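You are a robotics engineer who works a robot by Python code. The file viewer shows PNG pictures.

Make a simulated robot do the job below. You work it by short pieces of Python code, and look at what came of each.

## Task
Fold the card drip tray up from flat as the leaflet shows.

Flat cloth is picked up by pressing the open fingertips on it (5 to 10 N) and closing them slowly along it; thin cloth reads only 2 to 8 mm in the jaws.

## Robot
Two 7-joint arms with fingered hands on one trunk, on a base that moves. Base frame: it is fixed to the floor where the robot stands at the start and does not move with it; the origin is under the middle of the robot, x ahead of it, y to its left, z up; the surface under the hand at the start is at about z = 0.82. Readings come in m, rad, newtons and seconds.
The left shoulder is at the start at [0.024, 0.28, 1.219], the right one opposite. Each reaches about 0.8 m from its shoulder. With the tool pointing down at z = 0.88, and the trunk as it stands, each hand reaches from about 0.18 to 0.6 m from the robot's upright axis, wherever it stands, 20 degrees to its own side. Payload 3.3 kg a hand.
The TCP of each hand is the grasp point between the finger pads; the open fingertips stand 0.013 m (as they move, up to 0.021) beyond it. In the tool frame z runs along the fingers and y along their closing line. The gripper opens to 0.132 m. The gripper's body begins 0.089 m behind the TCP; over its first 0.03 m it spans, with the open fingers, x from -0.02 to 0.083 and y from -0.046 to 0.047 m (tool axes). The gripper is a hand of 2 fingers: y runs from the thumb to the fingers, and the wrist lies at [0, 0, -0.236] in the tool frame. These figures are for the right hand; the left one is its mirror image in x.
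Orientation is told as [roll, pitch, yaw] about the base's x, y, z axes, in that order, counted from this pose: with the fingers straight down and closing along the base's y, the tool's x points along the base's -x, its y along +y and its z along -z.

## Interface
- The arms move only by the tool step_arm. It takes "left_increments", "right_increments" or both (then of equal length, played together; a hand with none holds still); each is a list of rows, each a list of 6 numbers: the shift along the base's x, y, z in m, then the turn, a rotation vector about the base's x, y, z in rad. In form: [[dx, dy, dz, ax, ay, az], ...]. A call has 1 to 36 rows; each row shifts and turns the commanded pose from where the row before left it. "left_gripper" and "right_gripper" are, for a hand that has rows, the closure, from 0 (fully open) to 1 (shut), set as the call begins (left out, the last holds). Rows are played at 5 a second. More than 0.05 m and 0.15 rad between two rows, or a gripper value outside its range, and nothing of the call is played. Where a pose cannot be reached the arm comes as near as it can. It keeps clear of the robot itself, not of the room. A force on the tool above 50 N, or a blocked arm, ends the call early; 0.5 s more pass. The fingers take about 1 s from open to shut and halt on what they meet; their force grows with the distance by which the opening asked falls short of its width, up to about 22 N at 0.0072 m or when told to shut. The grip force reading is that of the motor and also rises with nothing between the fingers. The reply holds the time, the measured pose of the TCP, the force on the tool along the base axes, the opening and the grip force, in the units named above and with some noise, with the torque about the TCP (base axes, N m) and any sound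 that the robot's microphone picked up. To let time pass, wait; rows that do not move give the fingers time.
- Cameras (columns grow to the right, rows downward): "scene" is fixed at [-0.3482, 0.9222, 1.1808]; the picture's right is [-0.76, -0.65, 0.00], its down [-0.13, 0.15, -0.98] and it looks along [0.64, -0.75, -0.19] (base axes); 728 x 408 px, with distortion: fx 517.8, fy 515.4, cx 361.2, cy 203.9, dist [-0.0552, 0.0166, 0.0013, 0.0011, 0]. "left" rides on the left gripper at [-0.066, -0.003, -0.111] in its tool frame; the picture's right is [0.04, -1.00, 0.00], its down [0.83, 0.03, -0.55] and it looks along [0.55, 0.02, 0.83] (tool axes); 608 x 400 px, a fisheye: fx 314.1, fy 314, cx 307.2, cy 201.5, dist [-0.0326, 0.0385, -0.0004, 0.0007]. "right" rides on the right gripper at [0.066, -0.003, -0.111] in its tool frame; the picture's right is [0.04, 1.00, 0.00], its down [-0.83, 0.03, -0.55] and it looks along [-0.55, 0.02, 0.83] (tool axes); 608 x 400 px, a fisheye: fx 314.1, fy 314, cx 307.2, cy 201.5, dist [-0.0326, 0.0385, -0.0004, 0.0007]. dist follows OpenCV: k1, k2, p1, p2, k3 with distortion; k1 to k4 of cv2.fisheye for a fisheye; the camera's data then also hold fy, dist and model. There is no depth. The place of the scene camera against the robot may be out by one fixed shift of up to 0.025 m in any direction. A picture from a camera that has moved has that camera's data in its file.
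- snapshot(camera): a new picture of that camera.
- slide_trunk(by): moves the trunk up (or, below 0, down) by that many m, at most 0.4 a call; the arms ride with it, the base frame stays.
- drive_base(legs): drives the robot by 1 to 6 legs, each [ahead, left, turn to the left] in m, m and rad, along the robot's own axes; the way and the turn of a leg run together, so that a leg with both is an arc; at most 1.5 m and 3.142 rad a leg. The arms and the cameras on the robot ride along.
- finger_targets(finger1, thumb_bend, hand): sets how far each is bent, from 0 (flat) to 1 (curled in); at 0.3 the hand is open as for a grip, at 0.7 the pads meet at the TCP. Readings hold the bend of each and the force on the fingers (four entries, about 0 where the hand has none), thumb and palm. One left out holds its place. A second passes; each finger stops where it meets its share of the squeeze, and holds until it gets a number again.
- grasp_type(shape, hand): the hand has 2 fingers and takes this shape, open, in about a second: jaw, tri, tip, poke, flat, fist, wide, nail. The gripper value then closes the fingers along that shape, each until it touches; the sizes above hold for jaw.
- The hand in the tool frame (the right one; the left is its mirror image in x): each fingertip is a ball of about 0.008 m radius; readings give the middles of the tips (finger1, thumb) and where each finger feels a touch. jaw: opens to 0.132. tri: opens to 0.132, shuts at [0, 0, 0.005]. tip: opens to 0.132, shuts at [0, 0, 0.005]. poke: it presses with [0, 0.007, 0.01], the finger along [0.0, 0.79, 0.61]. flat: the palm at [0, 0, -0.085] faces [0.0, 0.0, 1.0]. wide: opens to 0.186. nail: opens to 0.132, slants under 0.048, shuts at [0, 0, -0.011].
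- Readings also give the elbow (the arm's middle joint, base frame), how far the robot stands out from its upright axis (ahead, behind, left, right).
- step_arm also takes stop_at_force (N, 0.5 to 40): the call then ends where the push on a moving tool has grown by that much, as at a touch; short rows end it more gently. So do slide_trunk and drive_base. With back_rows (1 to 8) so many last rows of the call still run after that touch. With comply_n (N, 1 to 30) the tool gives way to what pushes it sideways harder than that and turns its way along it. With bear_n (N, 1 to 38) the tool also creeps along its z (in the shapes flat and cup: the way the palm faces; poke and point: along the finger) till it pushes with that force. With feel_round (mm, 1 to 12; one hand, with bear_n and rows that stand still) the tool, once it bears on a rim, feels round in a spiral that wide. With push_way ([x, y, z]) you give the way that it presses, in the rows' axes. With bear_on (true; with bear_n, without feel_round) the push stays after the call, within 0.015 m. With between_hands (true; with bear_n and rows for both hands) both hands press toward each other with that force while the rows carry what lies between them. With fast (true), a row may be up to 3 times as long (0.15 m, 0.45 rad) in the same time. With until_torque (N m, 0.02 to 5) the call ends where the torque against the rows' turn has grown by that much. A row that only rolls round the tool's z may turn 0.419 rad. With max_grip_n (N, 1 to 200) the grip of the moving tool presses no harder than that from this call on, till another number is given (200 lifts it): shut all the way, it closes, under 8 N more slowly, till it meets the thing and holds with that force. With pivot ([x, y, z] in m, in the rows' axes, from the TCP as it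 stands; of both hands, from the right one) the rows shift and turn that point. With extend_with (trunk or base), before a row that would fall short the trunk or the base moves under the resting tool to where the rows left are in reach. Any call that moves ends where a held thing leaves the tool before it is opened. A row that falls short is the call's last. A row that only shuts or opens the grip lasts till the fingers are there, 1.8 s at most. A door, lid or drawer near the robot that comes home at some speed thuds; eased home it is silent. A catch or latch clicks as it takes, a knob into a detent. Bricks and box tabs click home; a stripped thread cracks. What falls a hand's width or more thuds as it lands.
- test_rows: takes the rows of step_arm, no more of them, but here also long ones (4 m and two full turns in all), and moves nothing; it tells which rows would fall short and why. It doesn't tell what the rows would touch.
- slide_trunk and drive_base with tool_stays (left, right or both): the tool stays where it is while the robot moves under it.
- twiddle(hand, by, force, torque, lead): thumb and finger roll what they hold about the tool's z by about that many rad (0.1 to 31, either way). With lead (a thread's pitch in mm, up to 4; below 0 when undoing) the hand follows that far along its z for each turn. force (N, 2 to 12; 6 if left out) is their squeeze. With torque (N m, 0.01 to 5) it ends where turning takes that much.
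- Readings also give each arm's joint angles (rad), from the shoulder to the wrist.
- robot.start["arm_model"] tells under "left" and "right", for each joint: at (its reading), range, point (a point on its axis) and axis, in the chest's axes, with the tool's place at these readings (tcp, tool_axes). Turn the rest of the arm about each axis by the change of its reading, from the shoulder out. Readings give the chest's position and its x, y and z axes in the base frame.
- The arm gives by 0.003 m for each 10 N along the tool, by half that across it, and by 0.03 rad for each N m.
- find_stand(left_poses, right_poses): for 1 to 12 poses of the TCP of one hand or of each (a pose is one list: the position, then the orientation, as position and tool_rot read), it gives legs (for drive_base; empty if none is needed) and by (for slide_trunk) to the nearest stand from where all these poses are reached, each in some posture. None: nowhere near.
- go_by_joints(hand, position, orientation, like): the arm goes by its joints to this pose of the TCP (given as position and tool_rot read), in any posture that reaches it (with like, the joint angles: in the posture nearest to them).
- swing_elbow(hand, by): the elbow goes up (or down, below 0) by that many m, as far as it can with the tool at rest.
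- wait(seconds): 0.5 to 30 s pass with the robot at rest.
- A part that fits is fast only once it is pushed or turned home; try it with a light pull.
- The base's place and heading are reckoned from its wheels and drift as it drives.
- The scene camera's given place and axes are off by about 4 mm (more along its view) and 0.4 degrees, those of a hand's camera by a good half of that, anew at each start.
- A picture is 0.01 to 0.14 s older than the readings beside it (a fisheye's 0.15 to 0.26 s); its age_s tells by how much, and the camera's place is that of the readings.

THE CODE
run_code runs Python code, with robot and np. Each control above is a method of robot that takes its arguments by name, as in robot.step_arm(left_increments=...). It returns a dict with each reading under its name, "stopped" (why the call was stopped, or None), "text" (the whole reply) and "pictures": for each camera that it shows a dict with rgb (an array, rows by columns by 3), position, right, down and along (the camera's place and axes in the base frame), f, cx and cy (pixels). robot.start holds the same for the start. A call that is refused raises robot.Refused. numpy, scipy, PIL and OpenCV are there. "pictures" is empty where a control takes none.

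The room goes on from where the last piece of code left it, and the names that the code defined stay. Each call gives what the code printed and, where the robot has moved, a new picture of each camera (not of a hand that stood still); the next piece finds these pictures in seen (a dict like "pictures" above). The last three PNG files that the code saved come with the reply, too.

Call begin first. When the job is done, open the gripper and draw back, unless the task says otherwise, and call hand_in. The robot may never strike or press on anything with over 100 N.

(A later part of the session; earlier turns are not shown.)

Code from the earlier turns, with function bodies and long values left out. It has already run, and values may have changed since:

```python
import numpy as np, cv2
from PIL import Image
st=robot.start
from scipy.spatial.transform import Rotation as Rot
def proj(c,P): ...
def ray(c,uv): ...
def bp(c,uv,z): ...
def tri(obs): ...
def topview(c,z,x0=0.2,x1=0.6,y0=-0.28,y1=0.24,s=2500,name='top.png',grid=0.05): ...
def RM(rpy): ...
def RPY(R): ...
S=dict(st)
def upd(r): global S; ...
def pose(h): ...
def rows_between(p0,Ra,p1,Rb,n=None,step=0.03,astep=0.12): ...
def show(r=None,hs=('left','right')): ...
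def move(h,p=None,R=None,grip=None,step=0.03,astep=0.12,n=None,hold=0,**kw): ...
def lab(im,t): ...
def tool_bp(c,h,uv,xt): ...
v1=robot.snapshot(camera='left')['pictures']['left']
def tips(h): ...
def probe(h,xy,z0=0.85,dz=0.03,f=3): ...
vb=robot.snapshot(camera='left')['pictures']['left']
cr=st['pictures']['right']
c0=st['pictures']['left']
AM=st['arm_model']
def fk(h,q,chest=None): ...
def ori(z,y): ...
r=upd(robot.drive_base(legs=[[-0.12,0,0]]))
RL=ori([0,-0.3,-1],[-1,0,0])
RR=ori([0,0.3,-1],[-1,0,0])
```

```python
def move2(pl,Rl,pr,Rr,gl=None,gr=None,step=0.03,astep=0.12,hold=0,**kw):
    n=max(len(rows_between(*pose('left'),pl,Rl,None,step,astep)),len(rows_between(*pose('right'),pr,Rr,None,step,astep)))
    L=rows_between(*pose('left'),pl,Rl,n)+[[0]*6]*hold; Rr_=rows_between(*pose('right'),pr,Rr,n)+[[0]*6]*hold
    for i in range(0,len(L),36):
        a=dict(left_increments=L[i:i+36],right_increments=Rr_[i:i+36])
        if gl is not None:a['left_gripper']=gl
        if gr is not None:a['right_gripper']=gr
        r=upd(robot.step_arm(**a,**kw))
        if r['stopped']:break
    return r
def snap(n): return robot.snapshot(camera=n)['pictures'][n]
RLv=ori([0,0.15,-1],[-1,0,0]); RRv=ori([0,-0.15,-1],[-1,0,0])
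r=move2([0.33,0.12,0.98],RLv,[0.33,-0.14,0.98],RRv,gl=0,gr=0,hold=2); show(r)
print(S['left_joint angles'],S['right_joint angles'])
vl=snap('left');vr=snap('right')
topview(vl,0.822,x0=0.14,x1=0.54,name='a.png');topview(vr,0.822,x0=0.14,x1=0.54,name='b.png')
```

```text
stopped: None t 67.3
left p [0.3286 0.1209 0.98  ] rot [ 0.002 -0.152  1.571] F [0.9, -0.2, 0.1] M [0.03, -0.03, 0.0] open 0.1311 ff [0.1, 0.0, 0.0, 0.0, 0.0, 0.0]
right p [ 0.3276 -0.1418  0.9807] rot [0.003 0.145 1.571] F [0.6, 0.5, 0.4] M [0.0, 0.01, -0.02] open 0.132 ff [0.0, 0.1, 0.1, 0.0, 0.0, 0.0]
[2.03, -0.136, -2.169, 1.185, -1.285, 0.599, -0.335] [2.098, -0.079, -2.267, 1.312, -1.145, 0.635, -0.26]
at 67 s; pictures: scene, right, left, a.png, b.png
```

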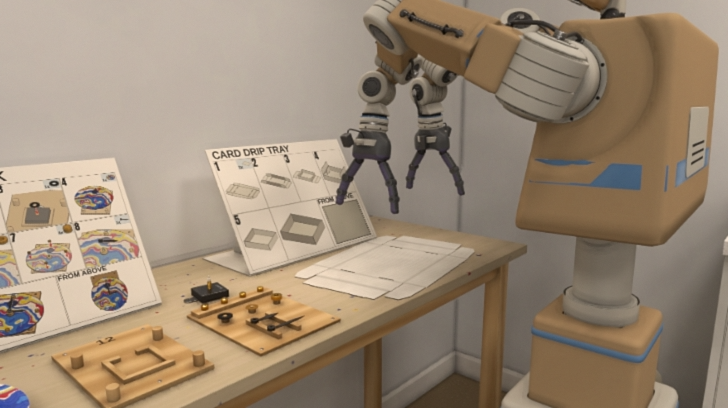

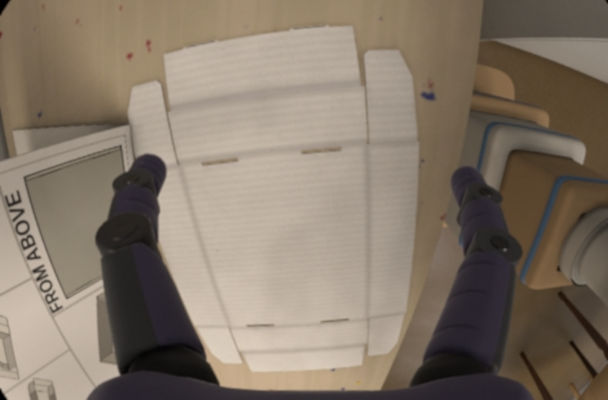

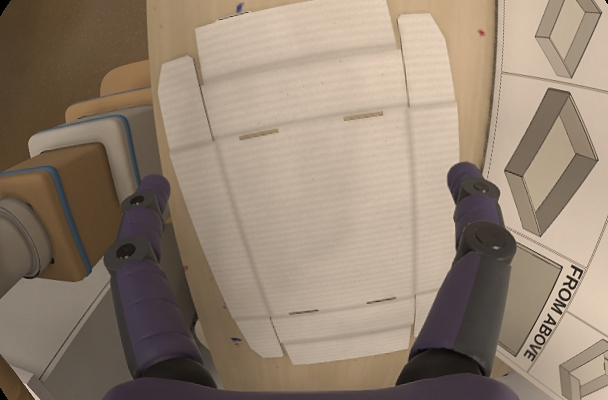

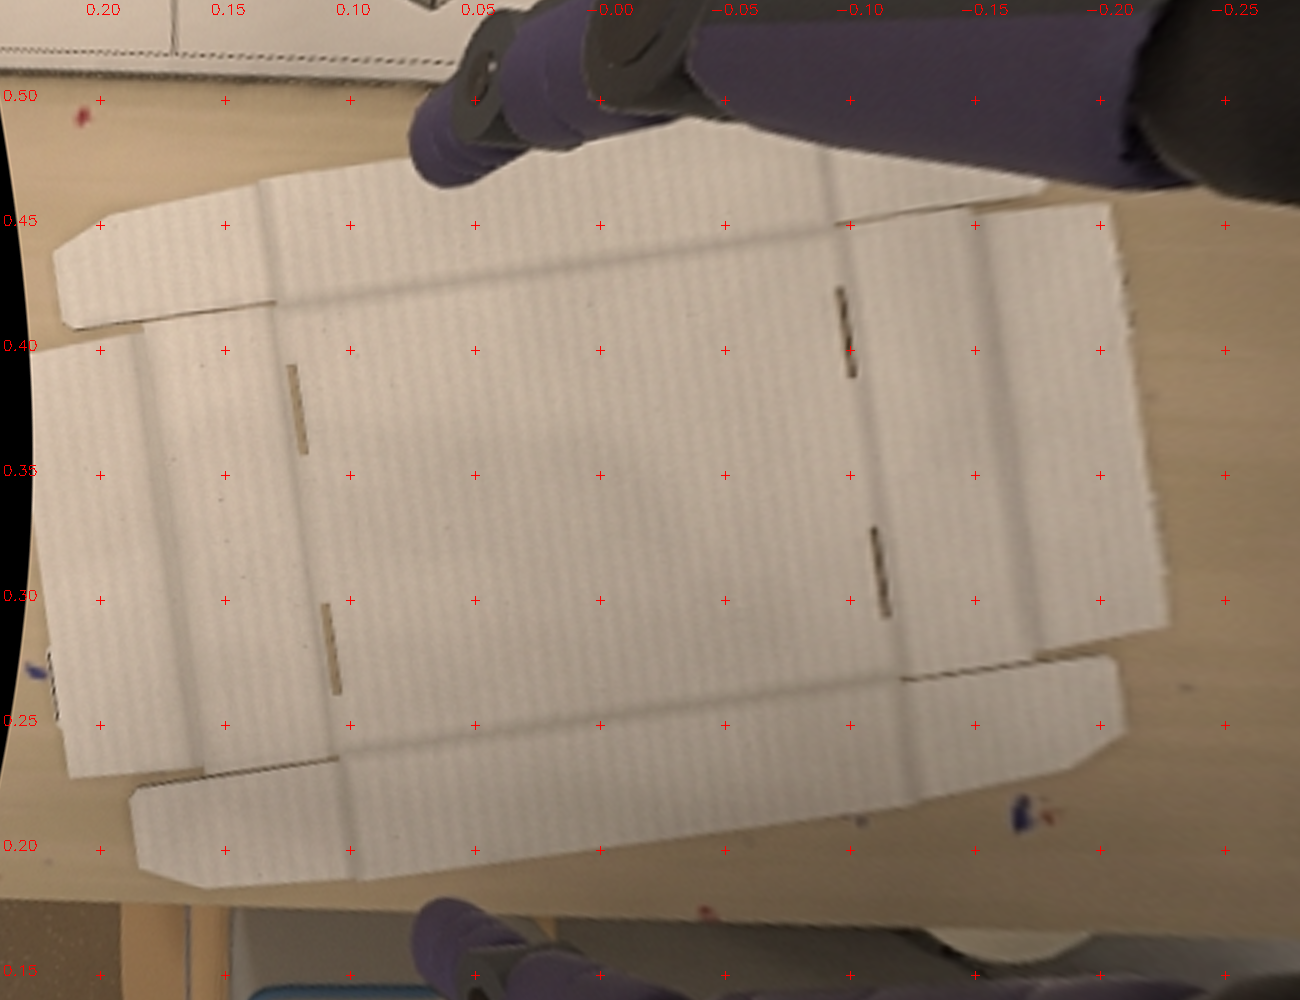

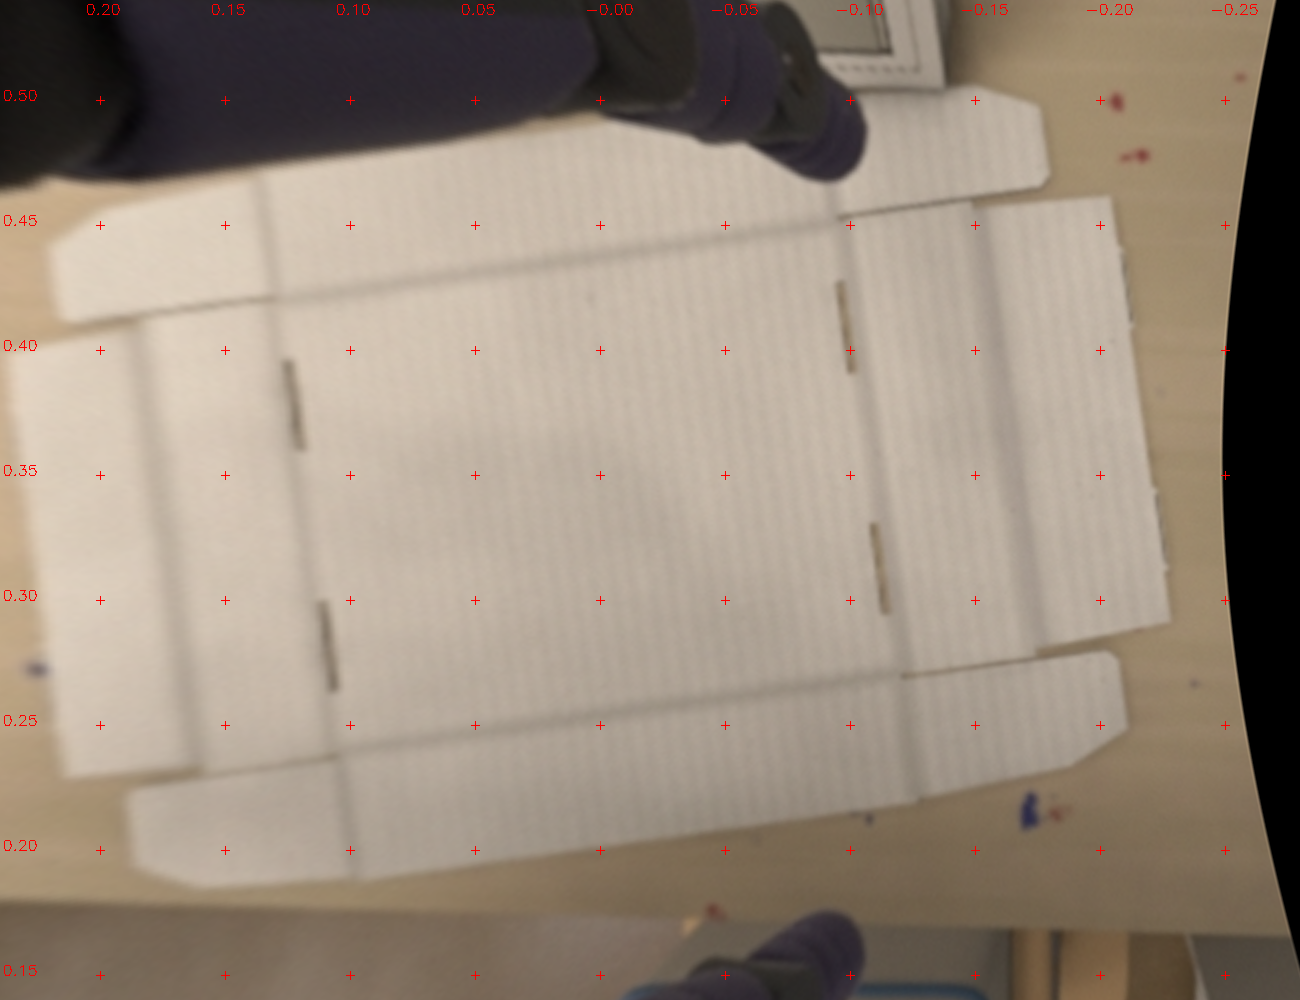

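```python
ZT=0.8205; TH=0.0015
BX=dict(c=np.array([0.3441,0.0047]),yaw=np.radians(8.05))
def Rz(a): return Rot.from_euler('z',a).as_matrix()
def W(p): return np.r_[BX['c'],ZT]+Rz(BX['yaw'])@np.array(p,float)
def WD(d): return Rz(BX['yaw'])@np.array(d,float)
def Bf(p): return Rz(-BX['yaw'])@(np.array(p)-np.r_[BX['c'],ZT])
def bori(z,y): return ori(WD(z),WD(y))
Rh=bori([0,0.3,-1],[-1,0,0])
r=move2([0.33,0.22,0.98],RLv,W([0,-0.01,0.06]),Rh,gr=0.1); 
r=move('right',W([0,-0.01,0.022]),Rh,hold=1); show(r)
r=upd(robot.step_arm(right_increments=[[0,0,-0.0015,0,0,0]]*10,stop_at_force=3)); show(r); print(np.round(tips('right'),4))
r=upd(robot.step_arm(right_increments=[[0]*6]*5,bear_n=5,push_way=[0,0,-1],bear_on=True)); print(r['text'])
```

```text
stopped: None t 71.2
left p [0.3304 0.2189 0.9797] rot [ 0.004 -0.152  1.571] F [-0.1, 0.2, -0.3] M [-0.02, 0.01, -0.01] open 0.1311 ff [0.0, 0.0, 0.0, 0.1, 0.0, 0.1]
right p [ 0.3469 -0.0051  0.8414] rot [-1.000e-03 -2.970e-01  1.715e+00] F [-0.5, 0.3, -0.3] M [-0.01, 0.02, 0.01] open 0.117 ff [0.0, 0.0, 0.0, 0.0, 0.1, 0.0]
stopped: stopped in row 7 (right hand): the force on the tool changed by as much as was asked; the commanded pose now lies on the row's line, as far along as the tool got t 73.2
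left p [0.3304 0.2189 0.9797] rot [ 0.004 -0.152  1.571] F [-0.7, 0.4, 0.5] M [0.0, -0.02, 0.03] open 0.1311 ff [0.1, 0.1, 0.0, 0.0, 0.1, 0.0]
right p [ 0.3451 -0.0045  0.8354] rot [-0.003 -0.296  1.711] F [0.0, 0.7, 0.1] M [0.01, -0.01, 0.0] open 0.1169 ff [0.1, 0.0, 0.0, 0.0, 0.0, 0.0]
[[ 0.2793 -0.0122  0.8303]
 [ 0.4121  0.0061  0.8316]]
t: 74.3
left_position: [0.3304, 0.2191, 0.9796]
left_tool_rot: [0.004, -0.152, 1.571]
left_wrist_force: [0.2, -0.5, 0.6]
left_mean force: [-0.34, -0.07, -0.1]
left_moment: [0.01, 0.0, -0.02]
left_opening: 0.1311
left_finger_force: 0.1
left_shape: jaw
left_bend: [0.3, 0.3]
left_finger forces: [0.1, 0.0, 0.0, 0.0, 0.1, 0.0]
left_fingertips: [[0.0, 0.0728, 0.0049], [-0.0003, -0.0734, 0.0049]]
left_joint angles: [2.066, 0.162, -2.189, 1.422, -1.269, 0.483, -0.412]
left_elbow: [0.1688, 0.302, 1.3371]
right_position: [0.3466, -0.0048, 0.8348]
right_tool_rot: [0.001, -0.298, 1.711]
right_wrist_force: [1.0, 1.8, 4.2]
right_mean force: [0.98, 0.66, 3.77]
right_still pressing with: 5
right_moment: [0.01, 0.16, -0.04]
right_opening: 0.118
right_finger_force: 0.1
right_shape: jaw
right_bend: [0.34, 0.34]
right_finger forces: [3.7, 0.0, 0.0, 0.0, 1.1, 0.0]
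right_fingertips: [[-0.0002, 0.0682, 0.0044], [0.0004, -0.0671, 0.0031]]
right_touch: [[0.0041, 0.0732, 0.0117], [0.0051, -0.0747, 0.0119]]
right_joint angles: [1.613, -0.155, -2.236, 0.906, -0.726, 0.546, -0.401]
right_elbow: [0.1895, -0.2119, 1.2083]
right joints allow a turn about the tool's z of: [2.618, -2.793]
trunk travel left (down, up): [-0.501, 0.26]
robot x, y, heading: [-0.115, -0.0016, 0.0]
stands out: [0.545, 0.297, 0.377, 0.339]
chest position: [-0.1089, -0.0001, 1.2191]
chest axes: [[0.9997, 0.0006, -0.024], [-0.0007, 1.0, -0.0007], [0.024, 0.0007, 0.9997]]
at 74 s; pictures: scene, right, left
```

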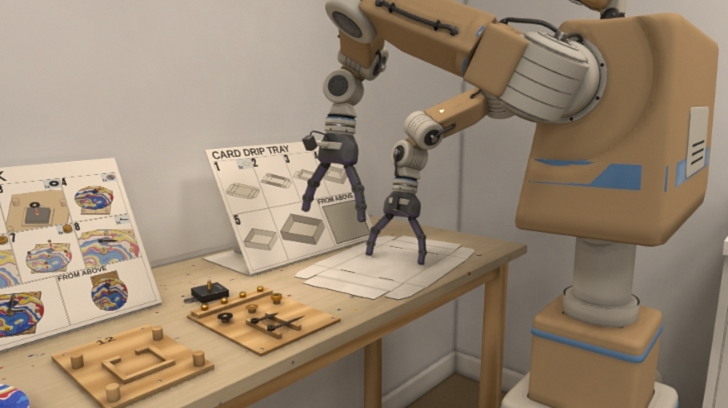

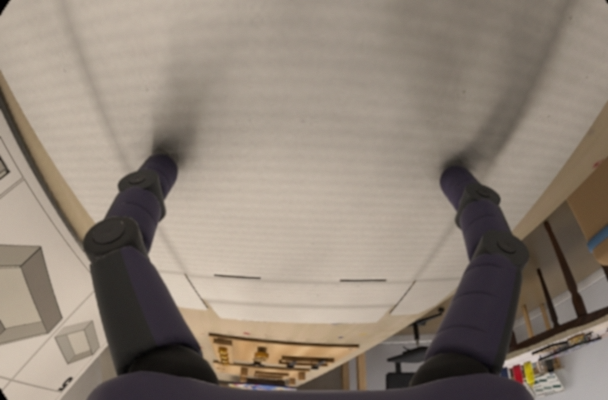

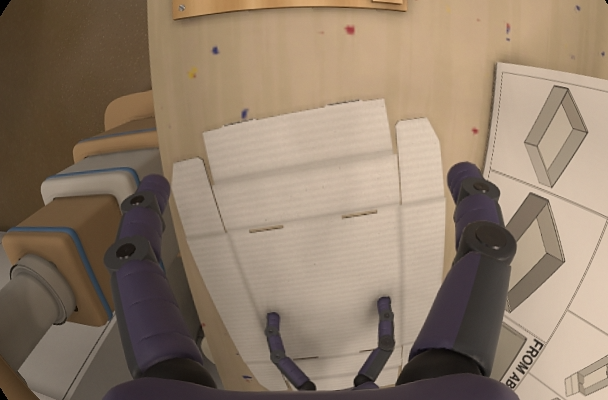

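```python
n=20
rows=[[-0.055/n,-0.01/n,0,0,0,-np.radians(8)/n]]*n
r=upd(robot.step_arm(right_increments=rows,bear_n=6,push_way=[0,0,-1],bear_on=True)); show(r)
vl=snap('left'); topview(vl,0.822,x0=0.10,x1=0.50,name='a.png')
```

```text
stopped: None t 78.8
left p [0.3303 0.2188 0.9797] rot [ 0.002 -0.152  1.571] F [-0.6, -0.2, 0.7] M [0.02, -0.05, 0.03] open 0.1311 ff [0.0, 0.1, 0.1, 0.0, 0.0, 0.0]
right p [ 0.2889 -0.0162  0.8349] rot [-0.006 -0.3    1.578] F [1.0, 0.2, 6.1] M [-0.02, -0.23, -0.07] open 0.1202 ff [13.3, 0.1, 0.0, 0.1, 4.4, 0.0]
at 79 s; pictures: scene, right, a.png
```

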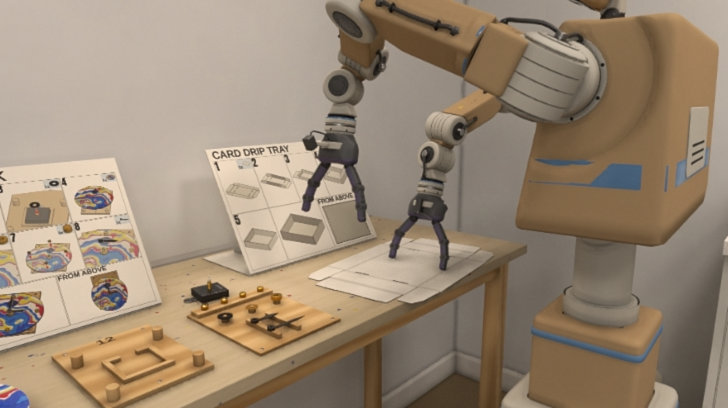

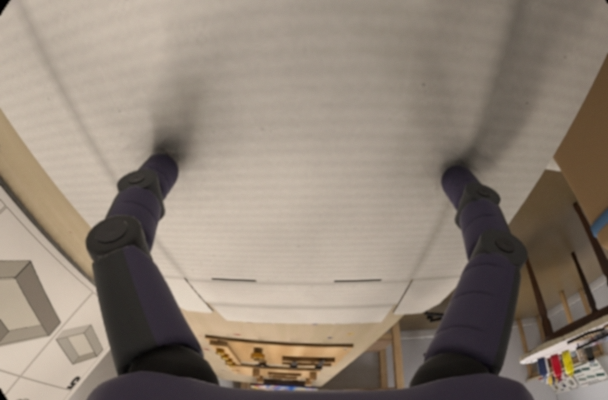

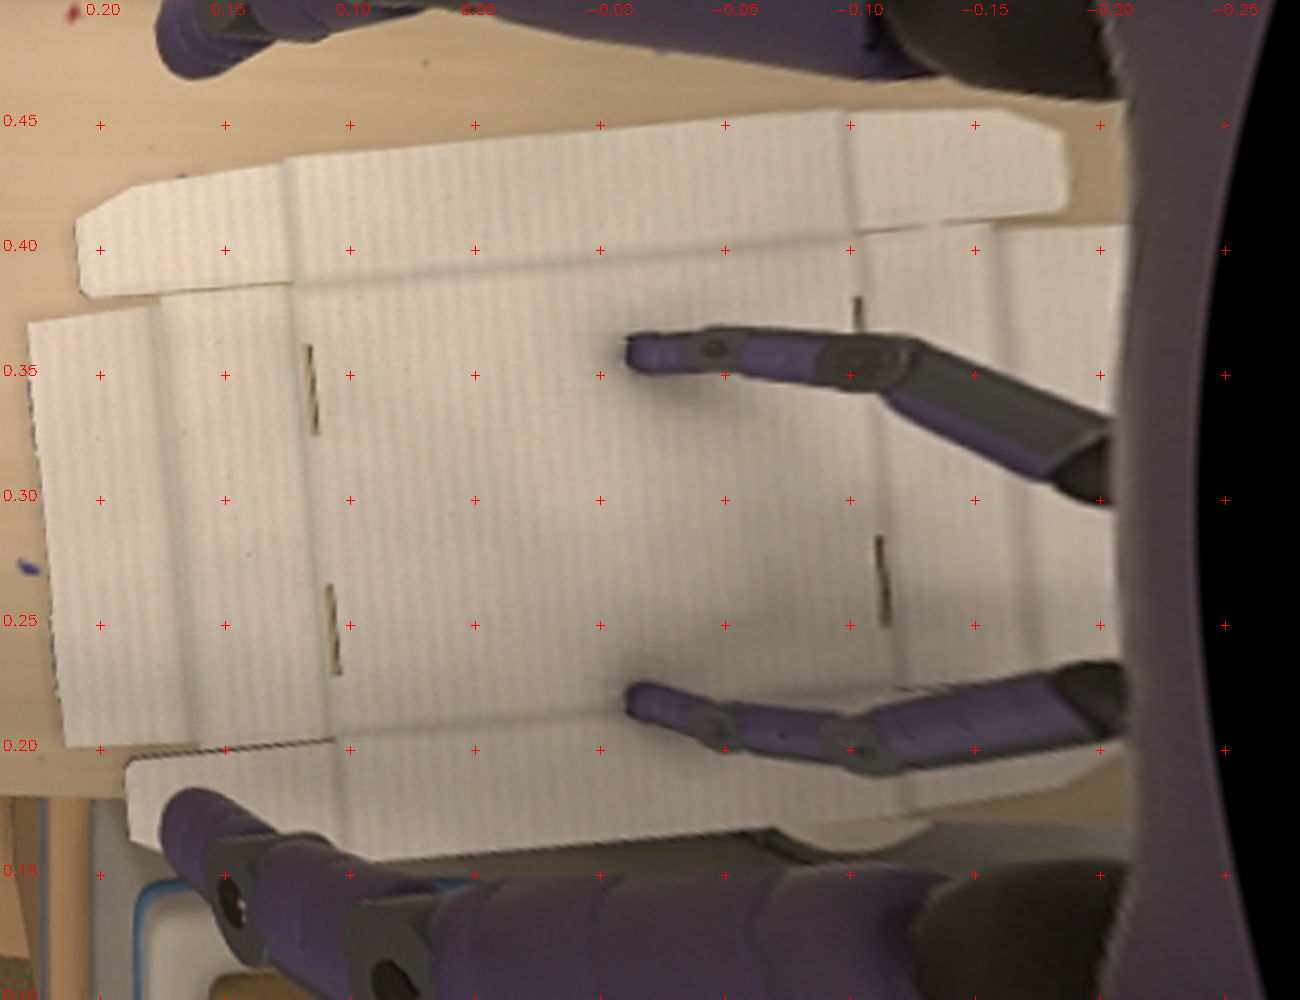

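```python
BX=dict(c=np.array([0.3058,0.0014]),yaw=np.radians(5.1))
def goto(h,p,R,grip=None,step=0.03,astep=0.12,tol=0.0012,**kw):
    r=move(h,p,R,grip=grip,step=step,astep=astep,hold=1,**kw)
    if r['stopped']: print('STOP',r['stopped']); return r
    for _ in range(2):
        if np.linalg.norm(pose(h)[0]-p)>tol and np.linalg.norm(pose(h)[0]-p)<0.01: r=move(h,p,R,n=1,hold=1)
    if np.linalg.norm(pose(h)[0]-p)>0.004: print('SHORT',h,np.round(pose(h)[0]-p,4), r['text'][:300])
    return r
def up(h,dz=0.03,**kw):
    return move(h,pose(h)[0]+[0,0,dz],step=0.015,**kw)
def pin(h,v,u,R,f=10,zap=0.03):
    # shut jaw tips pressed on the floor panel
    tip=np.array([0,0,0.0045])
    goto(h,W([v,u,TH+0.008+zap])-R@tip,R,grip=1.0)
    move(h,W([v,u,TH+0.008+0.005])-R@tip,R,step=0.015)
    upd(robot.step_arm(**{h+'_increments':[[0,0,-0.0015,0,0,0]]*8},stop_at_force=3))
    r=upd(robot.step_arm(**{h+'_increments':[[0]*6]*6},bear_n=f,push_way=[0,0,-1],bear_on=True))
    print('pin',h,r['stopped'],S[h+'_wrist_force'],np.round([Bf(t) for t in tips(h)],4).tolist())
    return r
up('right',0.03)
pin('right',-0.005,-0.05,bori([0,0.5,-1],[-1,0,0]))
upd(robot.grasp_type(shape='nail',hand='left'))
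Rn=bori([-0.10,0,-1],[-1,0,0])
nail_t=np.array([0,-0.025,-0.002])
r=goto('left',W([0.1415+0.010,0.06,0.04])-Rn@nail_t,Rn,grip=0.65); show(r)
print(S['left_fingertips'],np.round([Bf(t) for t in tips('left')],4))
```

```text
pin right None [-0.5, -2.1, 10.0] [[-0.0094, -0.0488, 0.0116], [0.0009, -0.0501, 0.0121]]
SHORT left [-0.0424  0.0664  0.052 ] t: 90.9
left_position: [0.384, 0.1388, 0.913]
left_tool_rot: [0.057, -0.065, 1.619]
left_wrist_force: [-0.6, 0.1, 0.5]
left_moment: [-0.02, 0.01, -0.02]
left_opening: 0.0477
left_finger_force: 0.0
left_shape: nail
left_bend: [0.6, 0.4]
left_finger forces: [0.0, 0.0, 0.0, 0.0, 0.0, 0.0]
left_fingerti
stopped: None t 90.9
left p [0.384  0.1388 0.913 ] rot [ 0.057 -0.065  1.619] F [-0.6, 0.1, 0.5] M [-0.02, 0.01, -0.02] open 0.0477 ff [0.0, 0.0, 0.0, 0.0, 0.0, 0.0]
right p [ 0.3063 -0.0507  0.8363] rot [-0.003 -0.468  1.658] F [-0.3, -0.2, 8.4] M [-0.01, -0.01, -0.05] open 0.0 ff [0.0, 0.0, 0.1, 0.1, 0.0, 0.1]
[[0.0001, 0.0314, -0.0114], [-0.0001, -0.032, -0.011]] [[0.0594 0.1302 0.1056]
 [0.1226 0.1281 0.1016]]
at 91 s; pictures: scene, right, left
```

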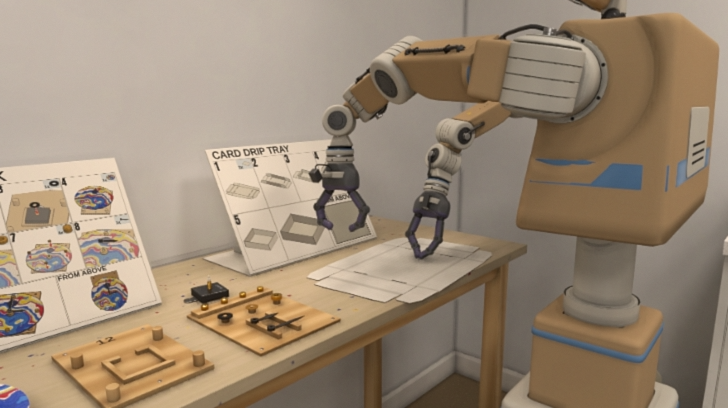

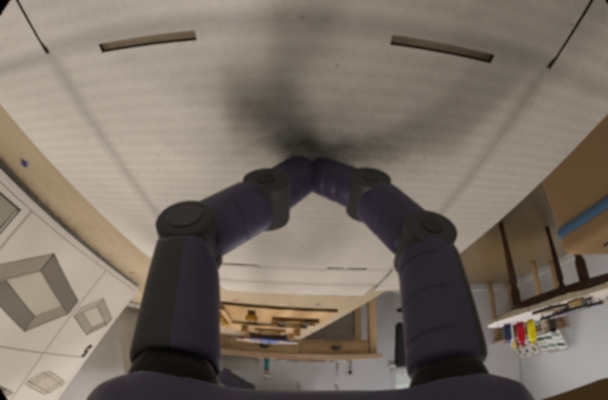

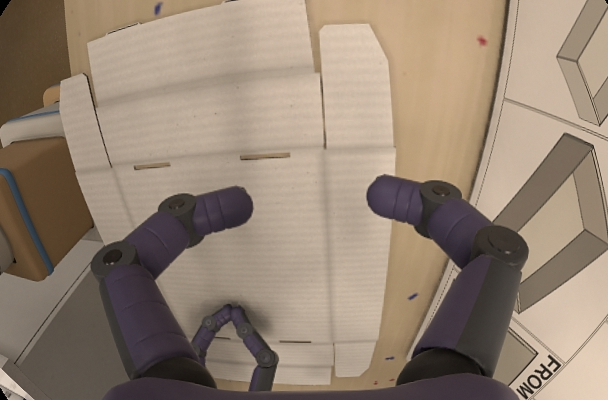

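```python
print(r['text'][-1200:])
from scipy.optimize import least_squares
def fk_fast(h,q,cp,CA):
    m=AMn[h]; R=np.eye(3); t=np.zeros(3); pts=[]
    for i in range(7):
        p=R@m['point'][i]+t; a=R@m['axis'][i]; pts.append(p)
        th=q[i]-m['at'][i]; K=np.array([[0,-a[2],a[1]],[a[2],0,-a[0]],[-a[1],a[0],0]])
        Ri=np.eye(3)+np.sin(th)*K+(1-np.cos(th))*K@K
        R=Ri@R; t=Ri@(t-p)+p
    return cp+CA@(R@m['tcp']+t),CA@R@m['T'],[cp+CA@x for x in pts]
AMn={h:dict(point=np.array(AM[h]['point']),axis=np.array([np.array(a)/np.linalg.norm(a) for a in AM[h]['axis']]),at=np.array(AM[h]['at']),tcp=np.array(AM[h]['tcp']),T=np.array(AM[h]['tool_axes']).T,rng=np.array(AM[h]['range'])) for h in AM}
def ik(h,p,R,cp=None,q0=None,margin=0.1):
    cp=np.array(S['chest position']) if cp is None else np.array(cp); CA=np.array(S['chest axes']).T
    q0=np.array(S[h+'_joint angles']) if q0 is None else np.array(q0)
    lo=AMn[h]['rng'][:,0]+margin;hi=AMn[h]['rng'][:,1]-margin
    lo[1]=-0.2; lo[3]=0.5
    def f(q):
        pp,RR_,_=fk_fast(h,q,cp,CA)
        return np.r_[(pp-p)*10,Rot.from_matrix(RR_@R.T).as_rotvec(),0.01*(q-q0)]
    s=least_squares(f,np.clip(q0,lo+1e-3,hi-1e-3),bounds=(lo,hi))
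    return s.x,np.linalg.norm(s.fun[:3])/10,np.linalg.norm(s.fun[3:6])
P={'L far nail':('left',W([0.13,0.06,0.0]),Rn),
   'L near':('left',W([-0.13,0.06,-0.01]),bori([0.3,-0.1,-1],[-1,0,0])),
   'R pin':('right',W([0,-0.05,0.015]),bori([0,0.5,-1],[-1,0,0])),
   'L end nail':('left',W([0,0.2,0.0]),bori([0,-0.1,-1],[0,1,0])),
   'L end over':('left',W([0,0.08,0.06]),bori([0,-0.1,-1],[0,1,0])),
   'R end nail':('right',W([0,-0.2,0.0]),bori([0,0.1,-1],[0,1,0])),
   }
for bx in [-0.11,-0.06,-0.02]:
  for cz in [1.22,1.12,1.04]:
    out=[]
    for k,(h,p,R) in P.items():
        q,e,a=ik(h,p,R,cp=[bx,0,cz]); out.append(f'{k}:{e*1000:.0f}/{a:.2f} q2={q[1]:.2f} q4={q[3]:.2f} q5={q[4]:.2f}')
    print(bx,cz,' | '.join(out))
```

```text
finger forces: [0.0, 0.0, 0.0, 0.0, 0.0, 0.0]
left_fingertips: [[0.0001, 0.0314, -0.0114], [-0.0001, -0.032, -0.011]]
left_joint angles: [1.761, -0.264, -2.52, 0.62, -1.126, 0.89, -0.546]
left_elbow: [0.1806, 0.1889, 1.2458]
left hand out of reach, approached as far as the arm can: row 5 (row 5: joint 3 at its end (1 is at the shoulder); short by 0.015 m and 0.017 rad)
right_position: [0.3063, -0.0507, 0.8363]
right_tool_rot: [-0.003, -0.468, 1.658]
right_wrist_force: [-0.3, -0.2, 8.4]
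right_still pressing with: 10
right_moment: [-0.01, -0.01, -0.05]
right_opening: 0.0
right_finger_force: 22.3
right_shape: jaw
right_bend: [0.71, 0.71]
right_finger forces: [0.0, 0.0, 0.1, 0.1, 0.0, 0.1]
right_fingertips: [[-0.0009, 0.0053, 0.0051], [0.0, -0.005, 0.0042]]
right_joint angles: [1.593, 0.251, -2.08, 1.408, -0.637, 0.279, -0.401]
right_elbow: [0.193, -0.33, 1.2078]
left joints allow a turn about the tool's z of: [2.618, -0.349]
trunk travel left (down, up): [-0.501, 0.26]
robot x, y, heading: [-0.1151, -0.0016, 0.0]
stands out: [0.582, 0.297, 0.343, 0.403]
chest position: [-0.1092, -0.0006, 1.2186]
chest axes: [[0.9997, 0.0006, -0.0234], [-0.0006, 1.0, 0.0006], [0.0234, -0.0006, 0.9997]]
-0.11 1.22 L far nail:10/0.28 q2=-0.20 q4=0.58 q5=-0.66 | L near:0/0.00 q2=-0.20 q4=1.97 q5=-1.08 | R pin:0/0.00 q2=0.22 q4=1.33 q5=-0.64 | L end nail:0/0.00 q2=0.28 q4=1.63 q5=-0.63 | L end over:0/0.00 q2=-0.07 q4=1.50 q5=-0.58 | R end nail:0/0.00 q2=0.35 q4=1.29 q5=-1.11
-0.11 1.12 L far nail:8/0.24 q2=-0.20 q4=0.69 q5=-0.75 | L near:0/0.00 q2=-0.17 q4=2.18 q5=-1.07 | R pin:0/0.00 q2=0.28 q4=1.49 q5=-0.77 | L end nail:0/0.00 q2=0.30 q4=1.78 q5=-0.67 | L end over:0/0.00 q2=-0.01 q4=1.56 q5=-0.70 | R end nail:0/0.00 q2=0.39 q4=1.45 q5=-1.23
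-0.11 1.04 L far nail:8/0.24 q2=-0.20 q4=0.73 q5=-0.80 | L near:0/0.00 q2=-0.07 q4=2.24 q5=-1.09 | R pin:0/0.00 q2=0.29 q4=1.51 q5=-0.86 | L end nail:0/0.00 q2=0.31 q4=1.80 q5=-0.72 | L end over:0/0.00 q2=0.00 q4=1.51 q5=-0.77 | R end nail:0/0.00 q2=0.38 q4=1.45 q5=-1.34
-0.06 1.22 L far nail:5/0.16 q2=-0.20 q4=0.74 q5=-0.78 | L near:1/0.03 q2=-0.20 q4=2.09 q5=-1.37 | R pin:0/0.00 q2=0.30 q4=1.61 q5=-0.63 | L end nail:0/0.00 q2=0.33 q4=1.87 q5=-0.63 | L end over:0/0.00 q2=-0.02 q4=1.74 q5=-0.64 | R end nail:0/0.00 q2=0.45 q4=1.61 q5=-1.07
-0.06 1.12 L far nail:4/0.12 q2=-0.20 q4=0.86 q5=-0.83 | L near:1/0.03 q2=-0.20 q4=2.32 q5=-1.37 | R pin:0/0.00 q2=0.36 q4=1.76 q5=-0.76 | L end nail:0/0.00 q2=0.36 q4=2.02 q5=-0.67 | L end over:0/0.00 q2=0.07 q4=1.80 q5=-0.76 | R end nail:0/0.00 q2=0.48 q4=1.77 q5=-1.17
-0.06 1.04 L far nail:4/0.12 q2=-0.20 q4=0.92 q5=-0.80 | L near:0/0.00 q2=-0.16 q4=2.38 q5=-1.09 | R pin:0/0.00 q2=0.38 q4=1.78 q5=-0.85 | L end nail:0/0.00 q2=0.41 q4=2.04 q5=-0.79 | L end over:0/0.00 q2=0.10 q4=1.76 q5=-0.84 | R end nail:0/0.00 q2=0.49 q4=1.78 q5=-1.28
-0.02 1.22 L far nail:2/0.07 q2=-0.20 q4=0.78 q5=-1.02 | L near:3/0.11 q2=-0.20 q4=2.19 q5=-1.37 | R pin:0/0.00 q2=0.34 q4=1.79 q5=-0.63 | L end nail:0/0.00 q2=0.35 q4=2.03 q5=-0.64 | L end over:0/0.00 q2=0.01 q4=1.91 q5=-0.68 | R end nail:0/0.00 q2=0.50 q4=1.82 q5=-1.03
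-0.02 1.12 L far nail:1/0.04 q2=-0.20 q4=0.91 q5=-1.09 | L near:3/0.11 q2=-0.20 q4=2.41 q5=-1.37 | R pin:0/0.00 q2=0.40 q4=1.95 q5=-0.75 | L end nail:0/0.00 q2=0.41 q4=2.19 q5=-0.73 | L end over:0/0.00 q2=0.11 q4=1.98 q5=-0.80 | R end nail:0/0.00 q2=0.53 q4=1.98 q5=-1.12
-0.02 1.04 L far nail:1/0.04 q2=-0.20 q4=1.01 q5=-1.00 | L near:3/0.07 q2=-0.20 q4=2.41 q5=-1.24 | R pin:0/0.00 q2=0.43 q4=1.98 q5=-0.84 | L end nail:0/0.00 q2=0.48 q4=2.22 q5=-0.84 | L end over:0/0.00 q2=0.16 q4=1.93 q5=-0.88 | R end nail:0/0.00 q2=0.54 q4=2.00 q5=-1.21
at 91 s; pictures: none, as the robot has not moved
```

```python
P={'L far nail':('left',W([0.13,0.095,0.0]),Rn),
   'L far over':('left',W([0.04,0.095,0.03]),bori([-0.1,-0.1,-1],[-1,0,0])),
   'L near':('left',W([-0.13,0.095,-0.01]),bori([0.1,-0.2,-1],[-1,0,0])),
   'R pin':('right',W([0,-0.04,0.015]),bori([0,0.5,-1],[-1,0,0])),
   }
for bx,by in [(-0.06,0),(-0.04,0),(-0.06,-0.04),(-0.04,-0.04)]:
  for cz in [1.22,1.16]:
    out=[]
    for k,(h,p,R) in P.items():
        q,e,a=ik(h,p,R,cp=[bx,by,cz]); out.append(f'{k}:{e*1000:.0f}/{a:.2f} {np.round(q[1:5],2)}')
    print(bx,by,cz,' | '.join(out))
def ps(p,R): return list(p)+list(RPY(R))
print(robot.find_stand(left_poses=[ps(*v[1:]) for k,v in P.items() if v[0]=='left'],right_poses=[ps(*v[1:]) for k,v in P.items() if v[0]=='right'])['text'])
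```

```text
-0.06 0 1.22 L far nail:3/0.09 [-0.2  -2.47  0.67 -0.85] | L far over:0/0.00 [ 0.07 -2.18  1.36 -0.92] | L near:0/0.00 [ 0.02 -2.25  2.21 -0.83] | R pin:0/0.00 [ 0.27 -2.06  1.59 -0.64]
-0.06 0 1.16 L far nail:2/0.06 [-0.2  -2.47  0.75 -0.9 ] | L far over:0/0.00 [ 0.1  -2.12  1.44 -0.99] | L near:0/0.00 [ 0.03 -2.15  2.35 -0.86] | R pin:0/0.00 [ 0.31 -2.    1.7  -0.72]
-0.04 0 1.22 L far nail:1/0.04 [-0.2  -2.47  0.75 -0.86] | L far over:0/0.00 [ 0.1  -2.17  1.49 -0.9 ] | L near:0/0.00 [-0.03 -2.26  2.26 -0.85] | R pin:0/0.00 [ 0.3  -2.06  1.69 -0.64]
-0.04 0 1.16 L far nail:0/0.01 [-0.2  -2.46  0.84 -0.91] | L far over:0/0.00 [ 0.13 -2.11  1.56 -0.98] | L near:0/0.00 [-0.03 -2.15  2.41 -0.87] | R pin:0/0.00 [ 0.33 -2.    1.79 -0.71]
-0.06 -0.04 1.22 L far nail:1/0.04 [-0.2  -2.47  0.5  -1.  ] | L far over:0/0.00 [ 0.18 -2.22  1.45 -0.89] | L near:0/0.00 [ 0.16 -2.33  2.29 -0.76] | R pin:0/0.00 [ 0.15 -2.04  1.5  -0.65]
-0.06 -0.04 1.16 L far nail:0/0.01 [-0.2  -2.47  0.57 -1.1 ] | L far over:0/0.00 [ 0.21 -2.16  1.53 -0.96] | L near:1/0.02 [ 0.13 -2.29  2.41 -0.74] | R pin:0/0.00 [ 0.19 -1.97  1.61 -0.73]
-0.04 -0.04 1.22 L far nail:0/0.00 [-0.15 -2.4   0.66 -1.02] | L far over:0/0.00 [ 0.2  -2.22  1.57 -0.87] | L near:0/0.00 [ 0.11 -2.34  2.35 -0.79] | R pin:0/0.00 [ 0.17 -2.03  1.6  -0.65]
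-0.04 -0.04 1.16 L far nail:0/0.00 [-0.09 -2.33  0.84 -1.09] | L far over:0/0.00 [ 0.24 -2.16  1.65 -0.95] | L near:4/0.09 [ 0.02 -2.36  2.41 -0.62] | R pin:0/0.00 [ 0.21 -1.97  1.71 -0.73]
legs: [[0.075, 0.075, 0.0], [0.0, 0.0, -0.262]]
by: 0.0
at 91 s; pictures: scene
```

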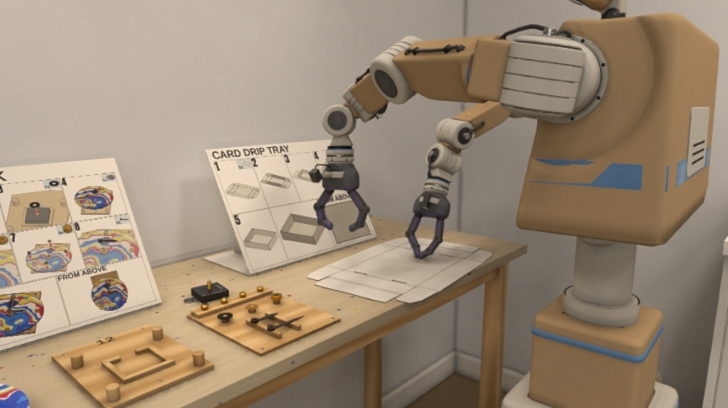

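```python
up('right',0.05)
r=move2([0.22,0.17,1.0],RLv,[0.22,-0.12,1.0],ori([0,0.1,-1],[-1,0,0]))
r=upd(robot.drive_base(legs=[[0.09,-0.03,0]])); print(r['stopped'],S['robot x, y, heading'])
r=upd(robot.slide_trunk(by=-0.04)); show(r); print(S['chest position'])
upd(robot.wait(seconds=0.5))
vl=snap('left'); topview(vl,0.822,x0=0.10,x1=0.50,name='a.png')
vr=snap('right'); topview(vr,0.822,x0=0.10,x1=0.50,name='b.png')
```

```text
None [-0.0306, -0.0312, 0.001]
stopped: None t 97.2
left p [0.3087 0.1407 0.961 ] rot [-0.006 -0.148  1.573] F [-0.2, 0.5, 0.0] M [-0.02, 0.02, -0.02] open 0.0476 ff [0.0, 0.0, 0.0, 0.0, 0.0, 0.1]
right p [ 0.3104 -0.1504  0.9611] rot [ 0.004 -0.104  1.565] F [-0.3, 0.4, 0.4] M [-0.02, 0.02, -0.01] open 0.0 ff [0.0, 0.1, 0.1, 0.1, 0.0, 0.0]
[-0.0189, -0.0291, 1.1792]
at 98 s; pictures: scene, right, left, a.png, b.png
```

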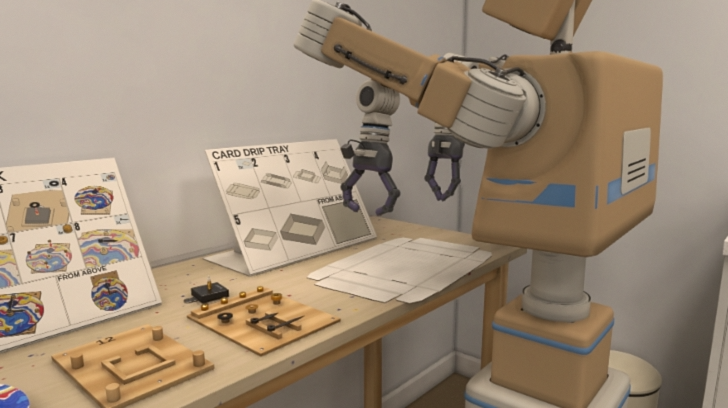

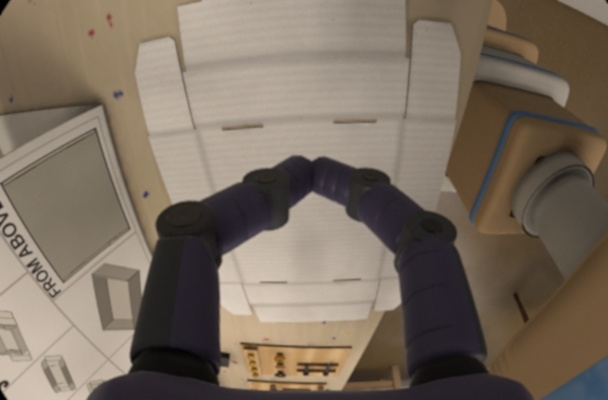

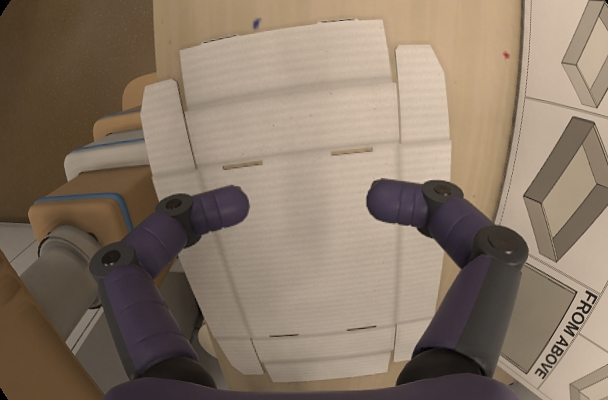

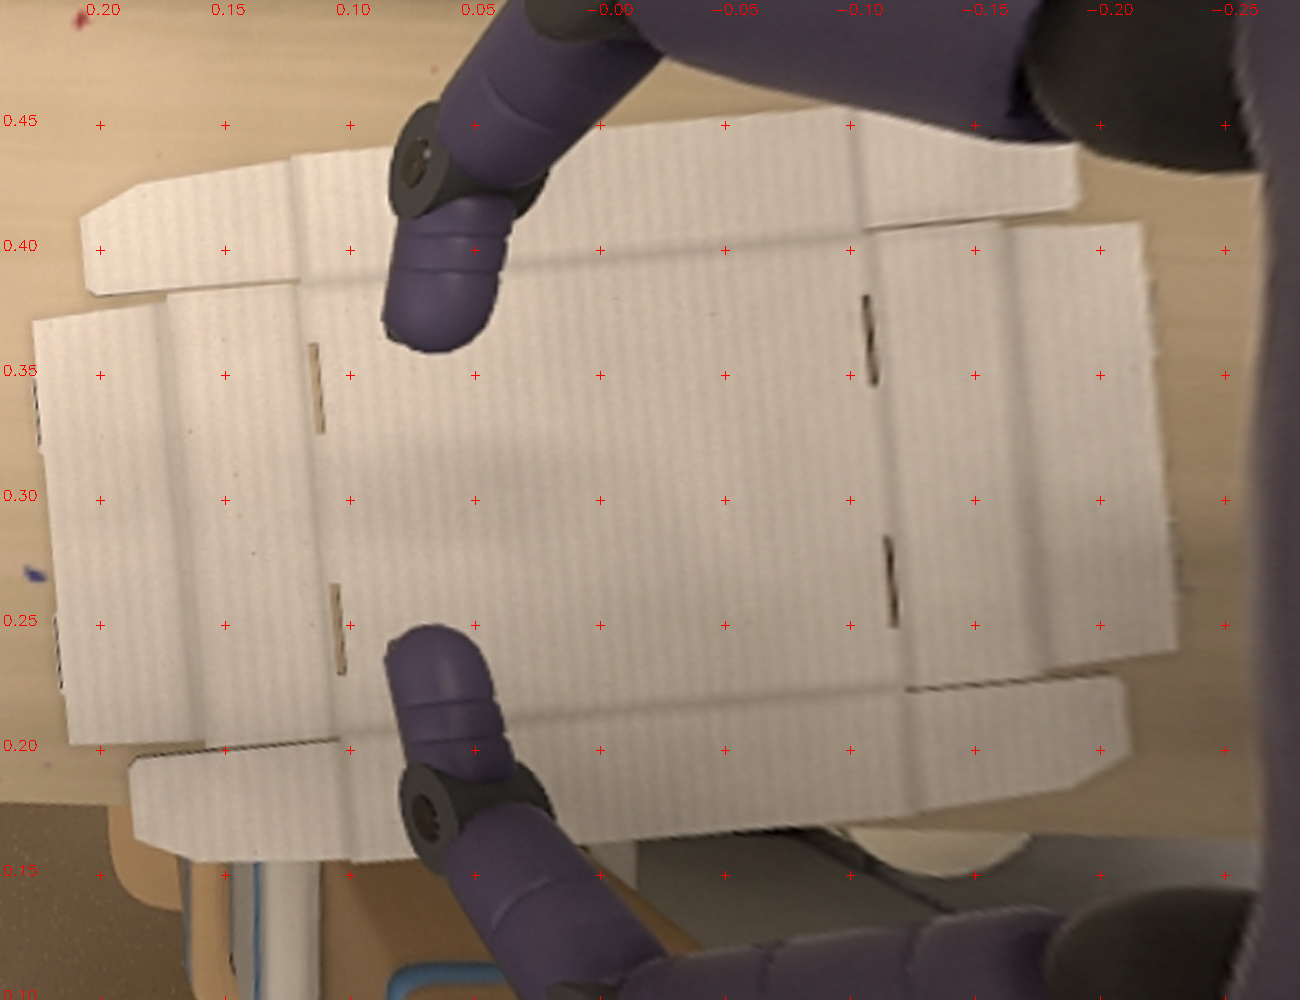

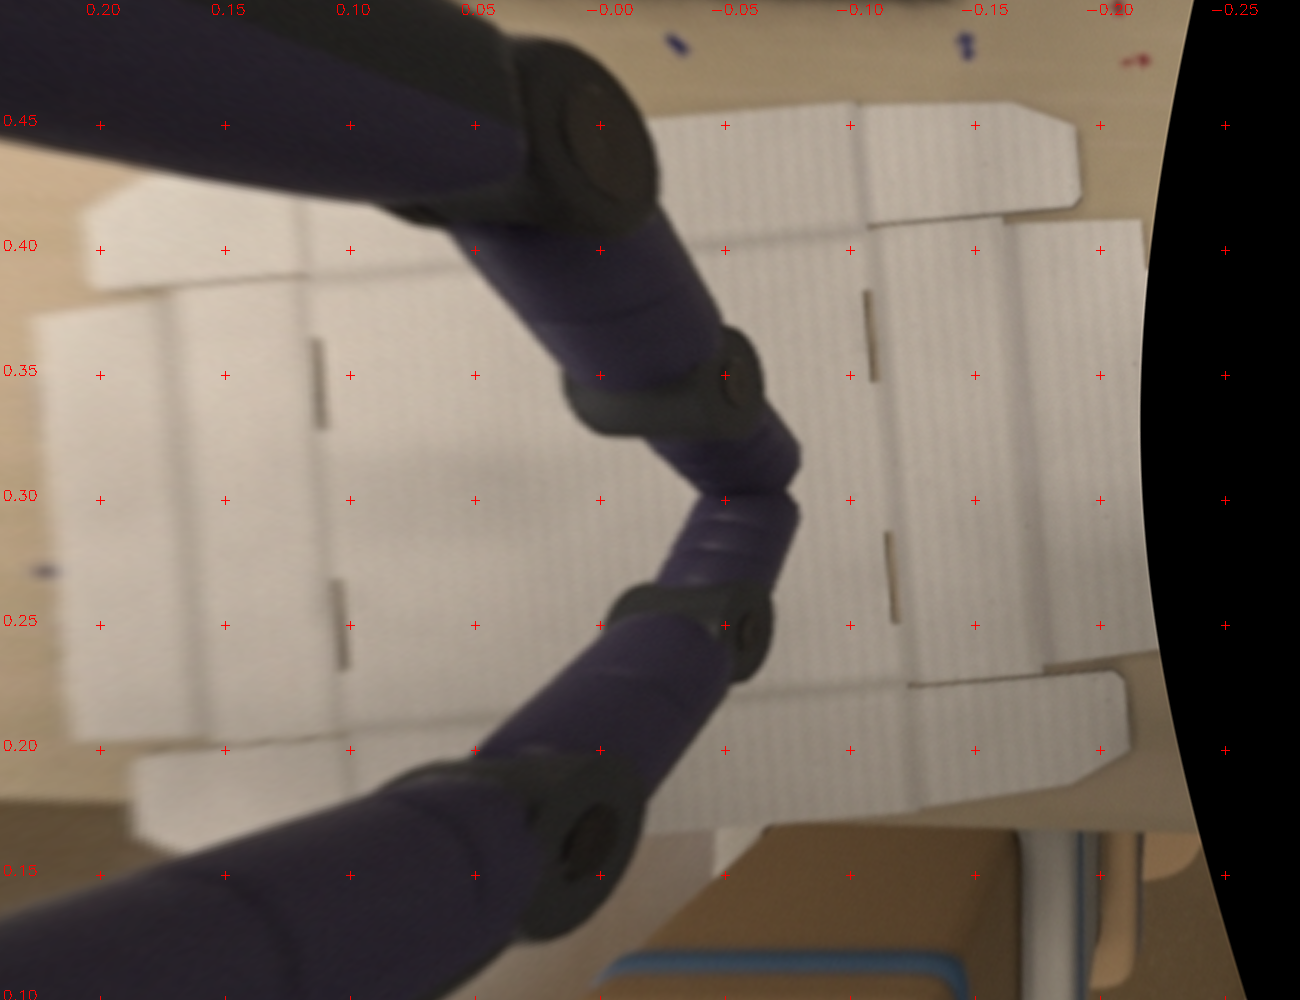

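```python
BX=dict(c=np.array([0.3063,-0.0012]),yaw=np.radians(5.08))
pin('right',-0.005,-0.045,bori([0,0.5,-1],[-1,0,0]))
Rn=bori([-0.08,0,-1],[-1,0,0])
pt=W([0.1415+0.010,0.09,0.03])-Rn@nail_t
print(robot.test_rows(left_increments=rows_between(*pose('left'),pt,Rn)+[[0,0,-0.03,0,0,0]])['text'])
r=goto('left',pt,Rn,grip=0.65); show(r)
print(S['left_fingertips'],np.round([Bf(t) for t in tips('left')],4),S['left_joint angles'])
```

```text
pin right None [-1.6, -0.6, 9.7] [[-0.0106, -0.0437, 0.0103], [-0.0002, -0.046, 0.0117]]
every row is in reach
left fingertips at the last pose, as now bent (base frame): [[0.395, 0.098, 0.835], [0.457, 0.103, 0.83]]
stopped: None t 107.2
left p [0.425  0.0988 0.8509] rot [0.08  0.002 1.66 ] F [0.5, 0.3, 0.2] M [0.02, 0.0, 0.0] open 0.0476 ff [0.0, 0.0, 0.1, 0.0, 0.0, 0.0]
right p [ 0.3053 -0.0482  0.8349] rot [-1.00e-03 -4.69e-01  1.66e+00] F [-1.5, -0.8, 11.0] M [0.02, 0.04, 0.0] open 0.0 ff [0.1, 0.0, 0.0, 0.0, 0.1, 0.0]
[[0.0001, 0.0314, -0.0114], [-0.0001, -0.032, -0.011]] [[0.0967 0.089  0.0443]
 [0.1599 0.0892 0.0388]] [1.789, 0.002, -2.133, 1.11, -1.162, 0.482, -0.349]
at 107 s; pictures: scene, right, left
```

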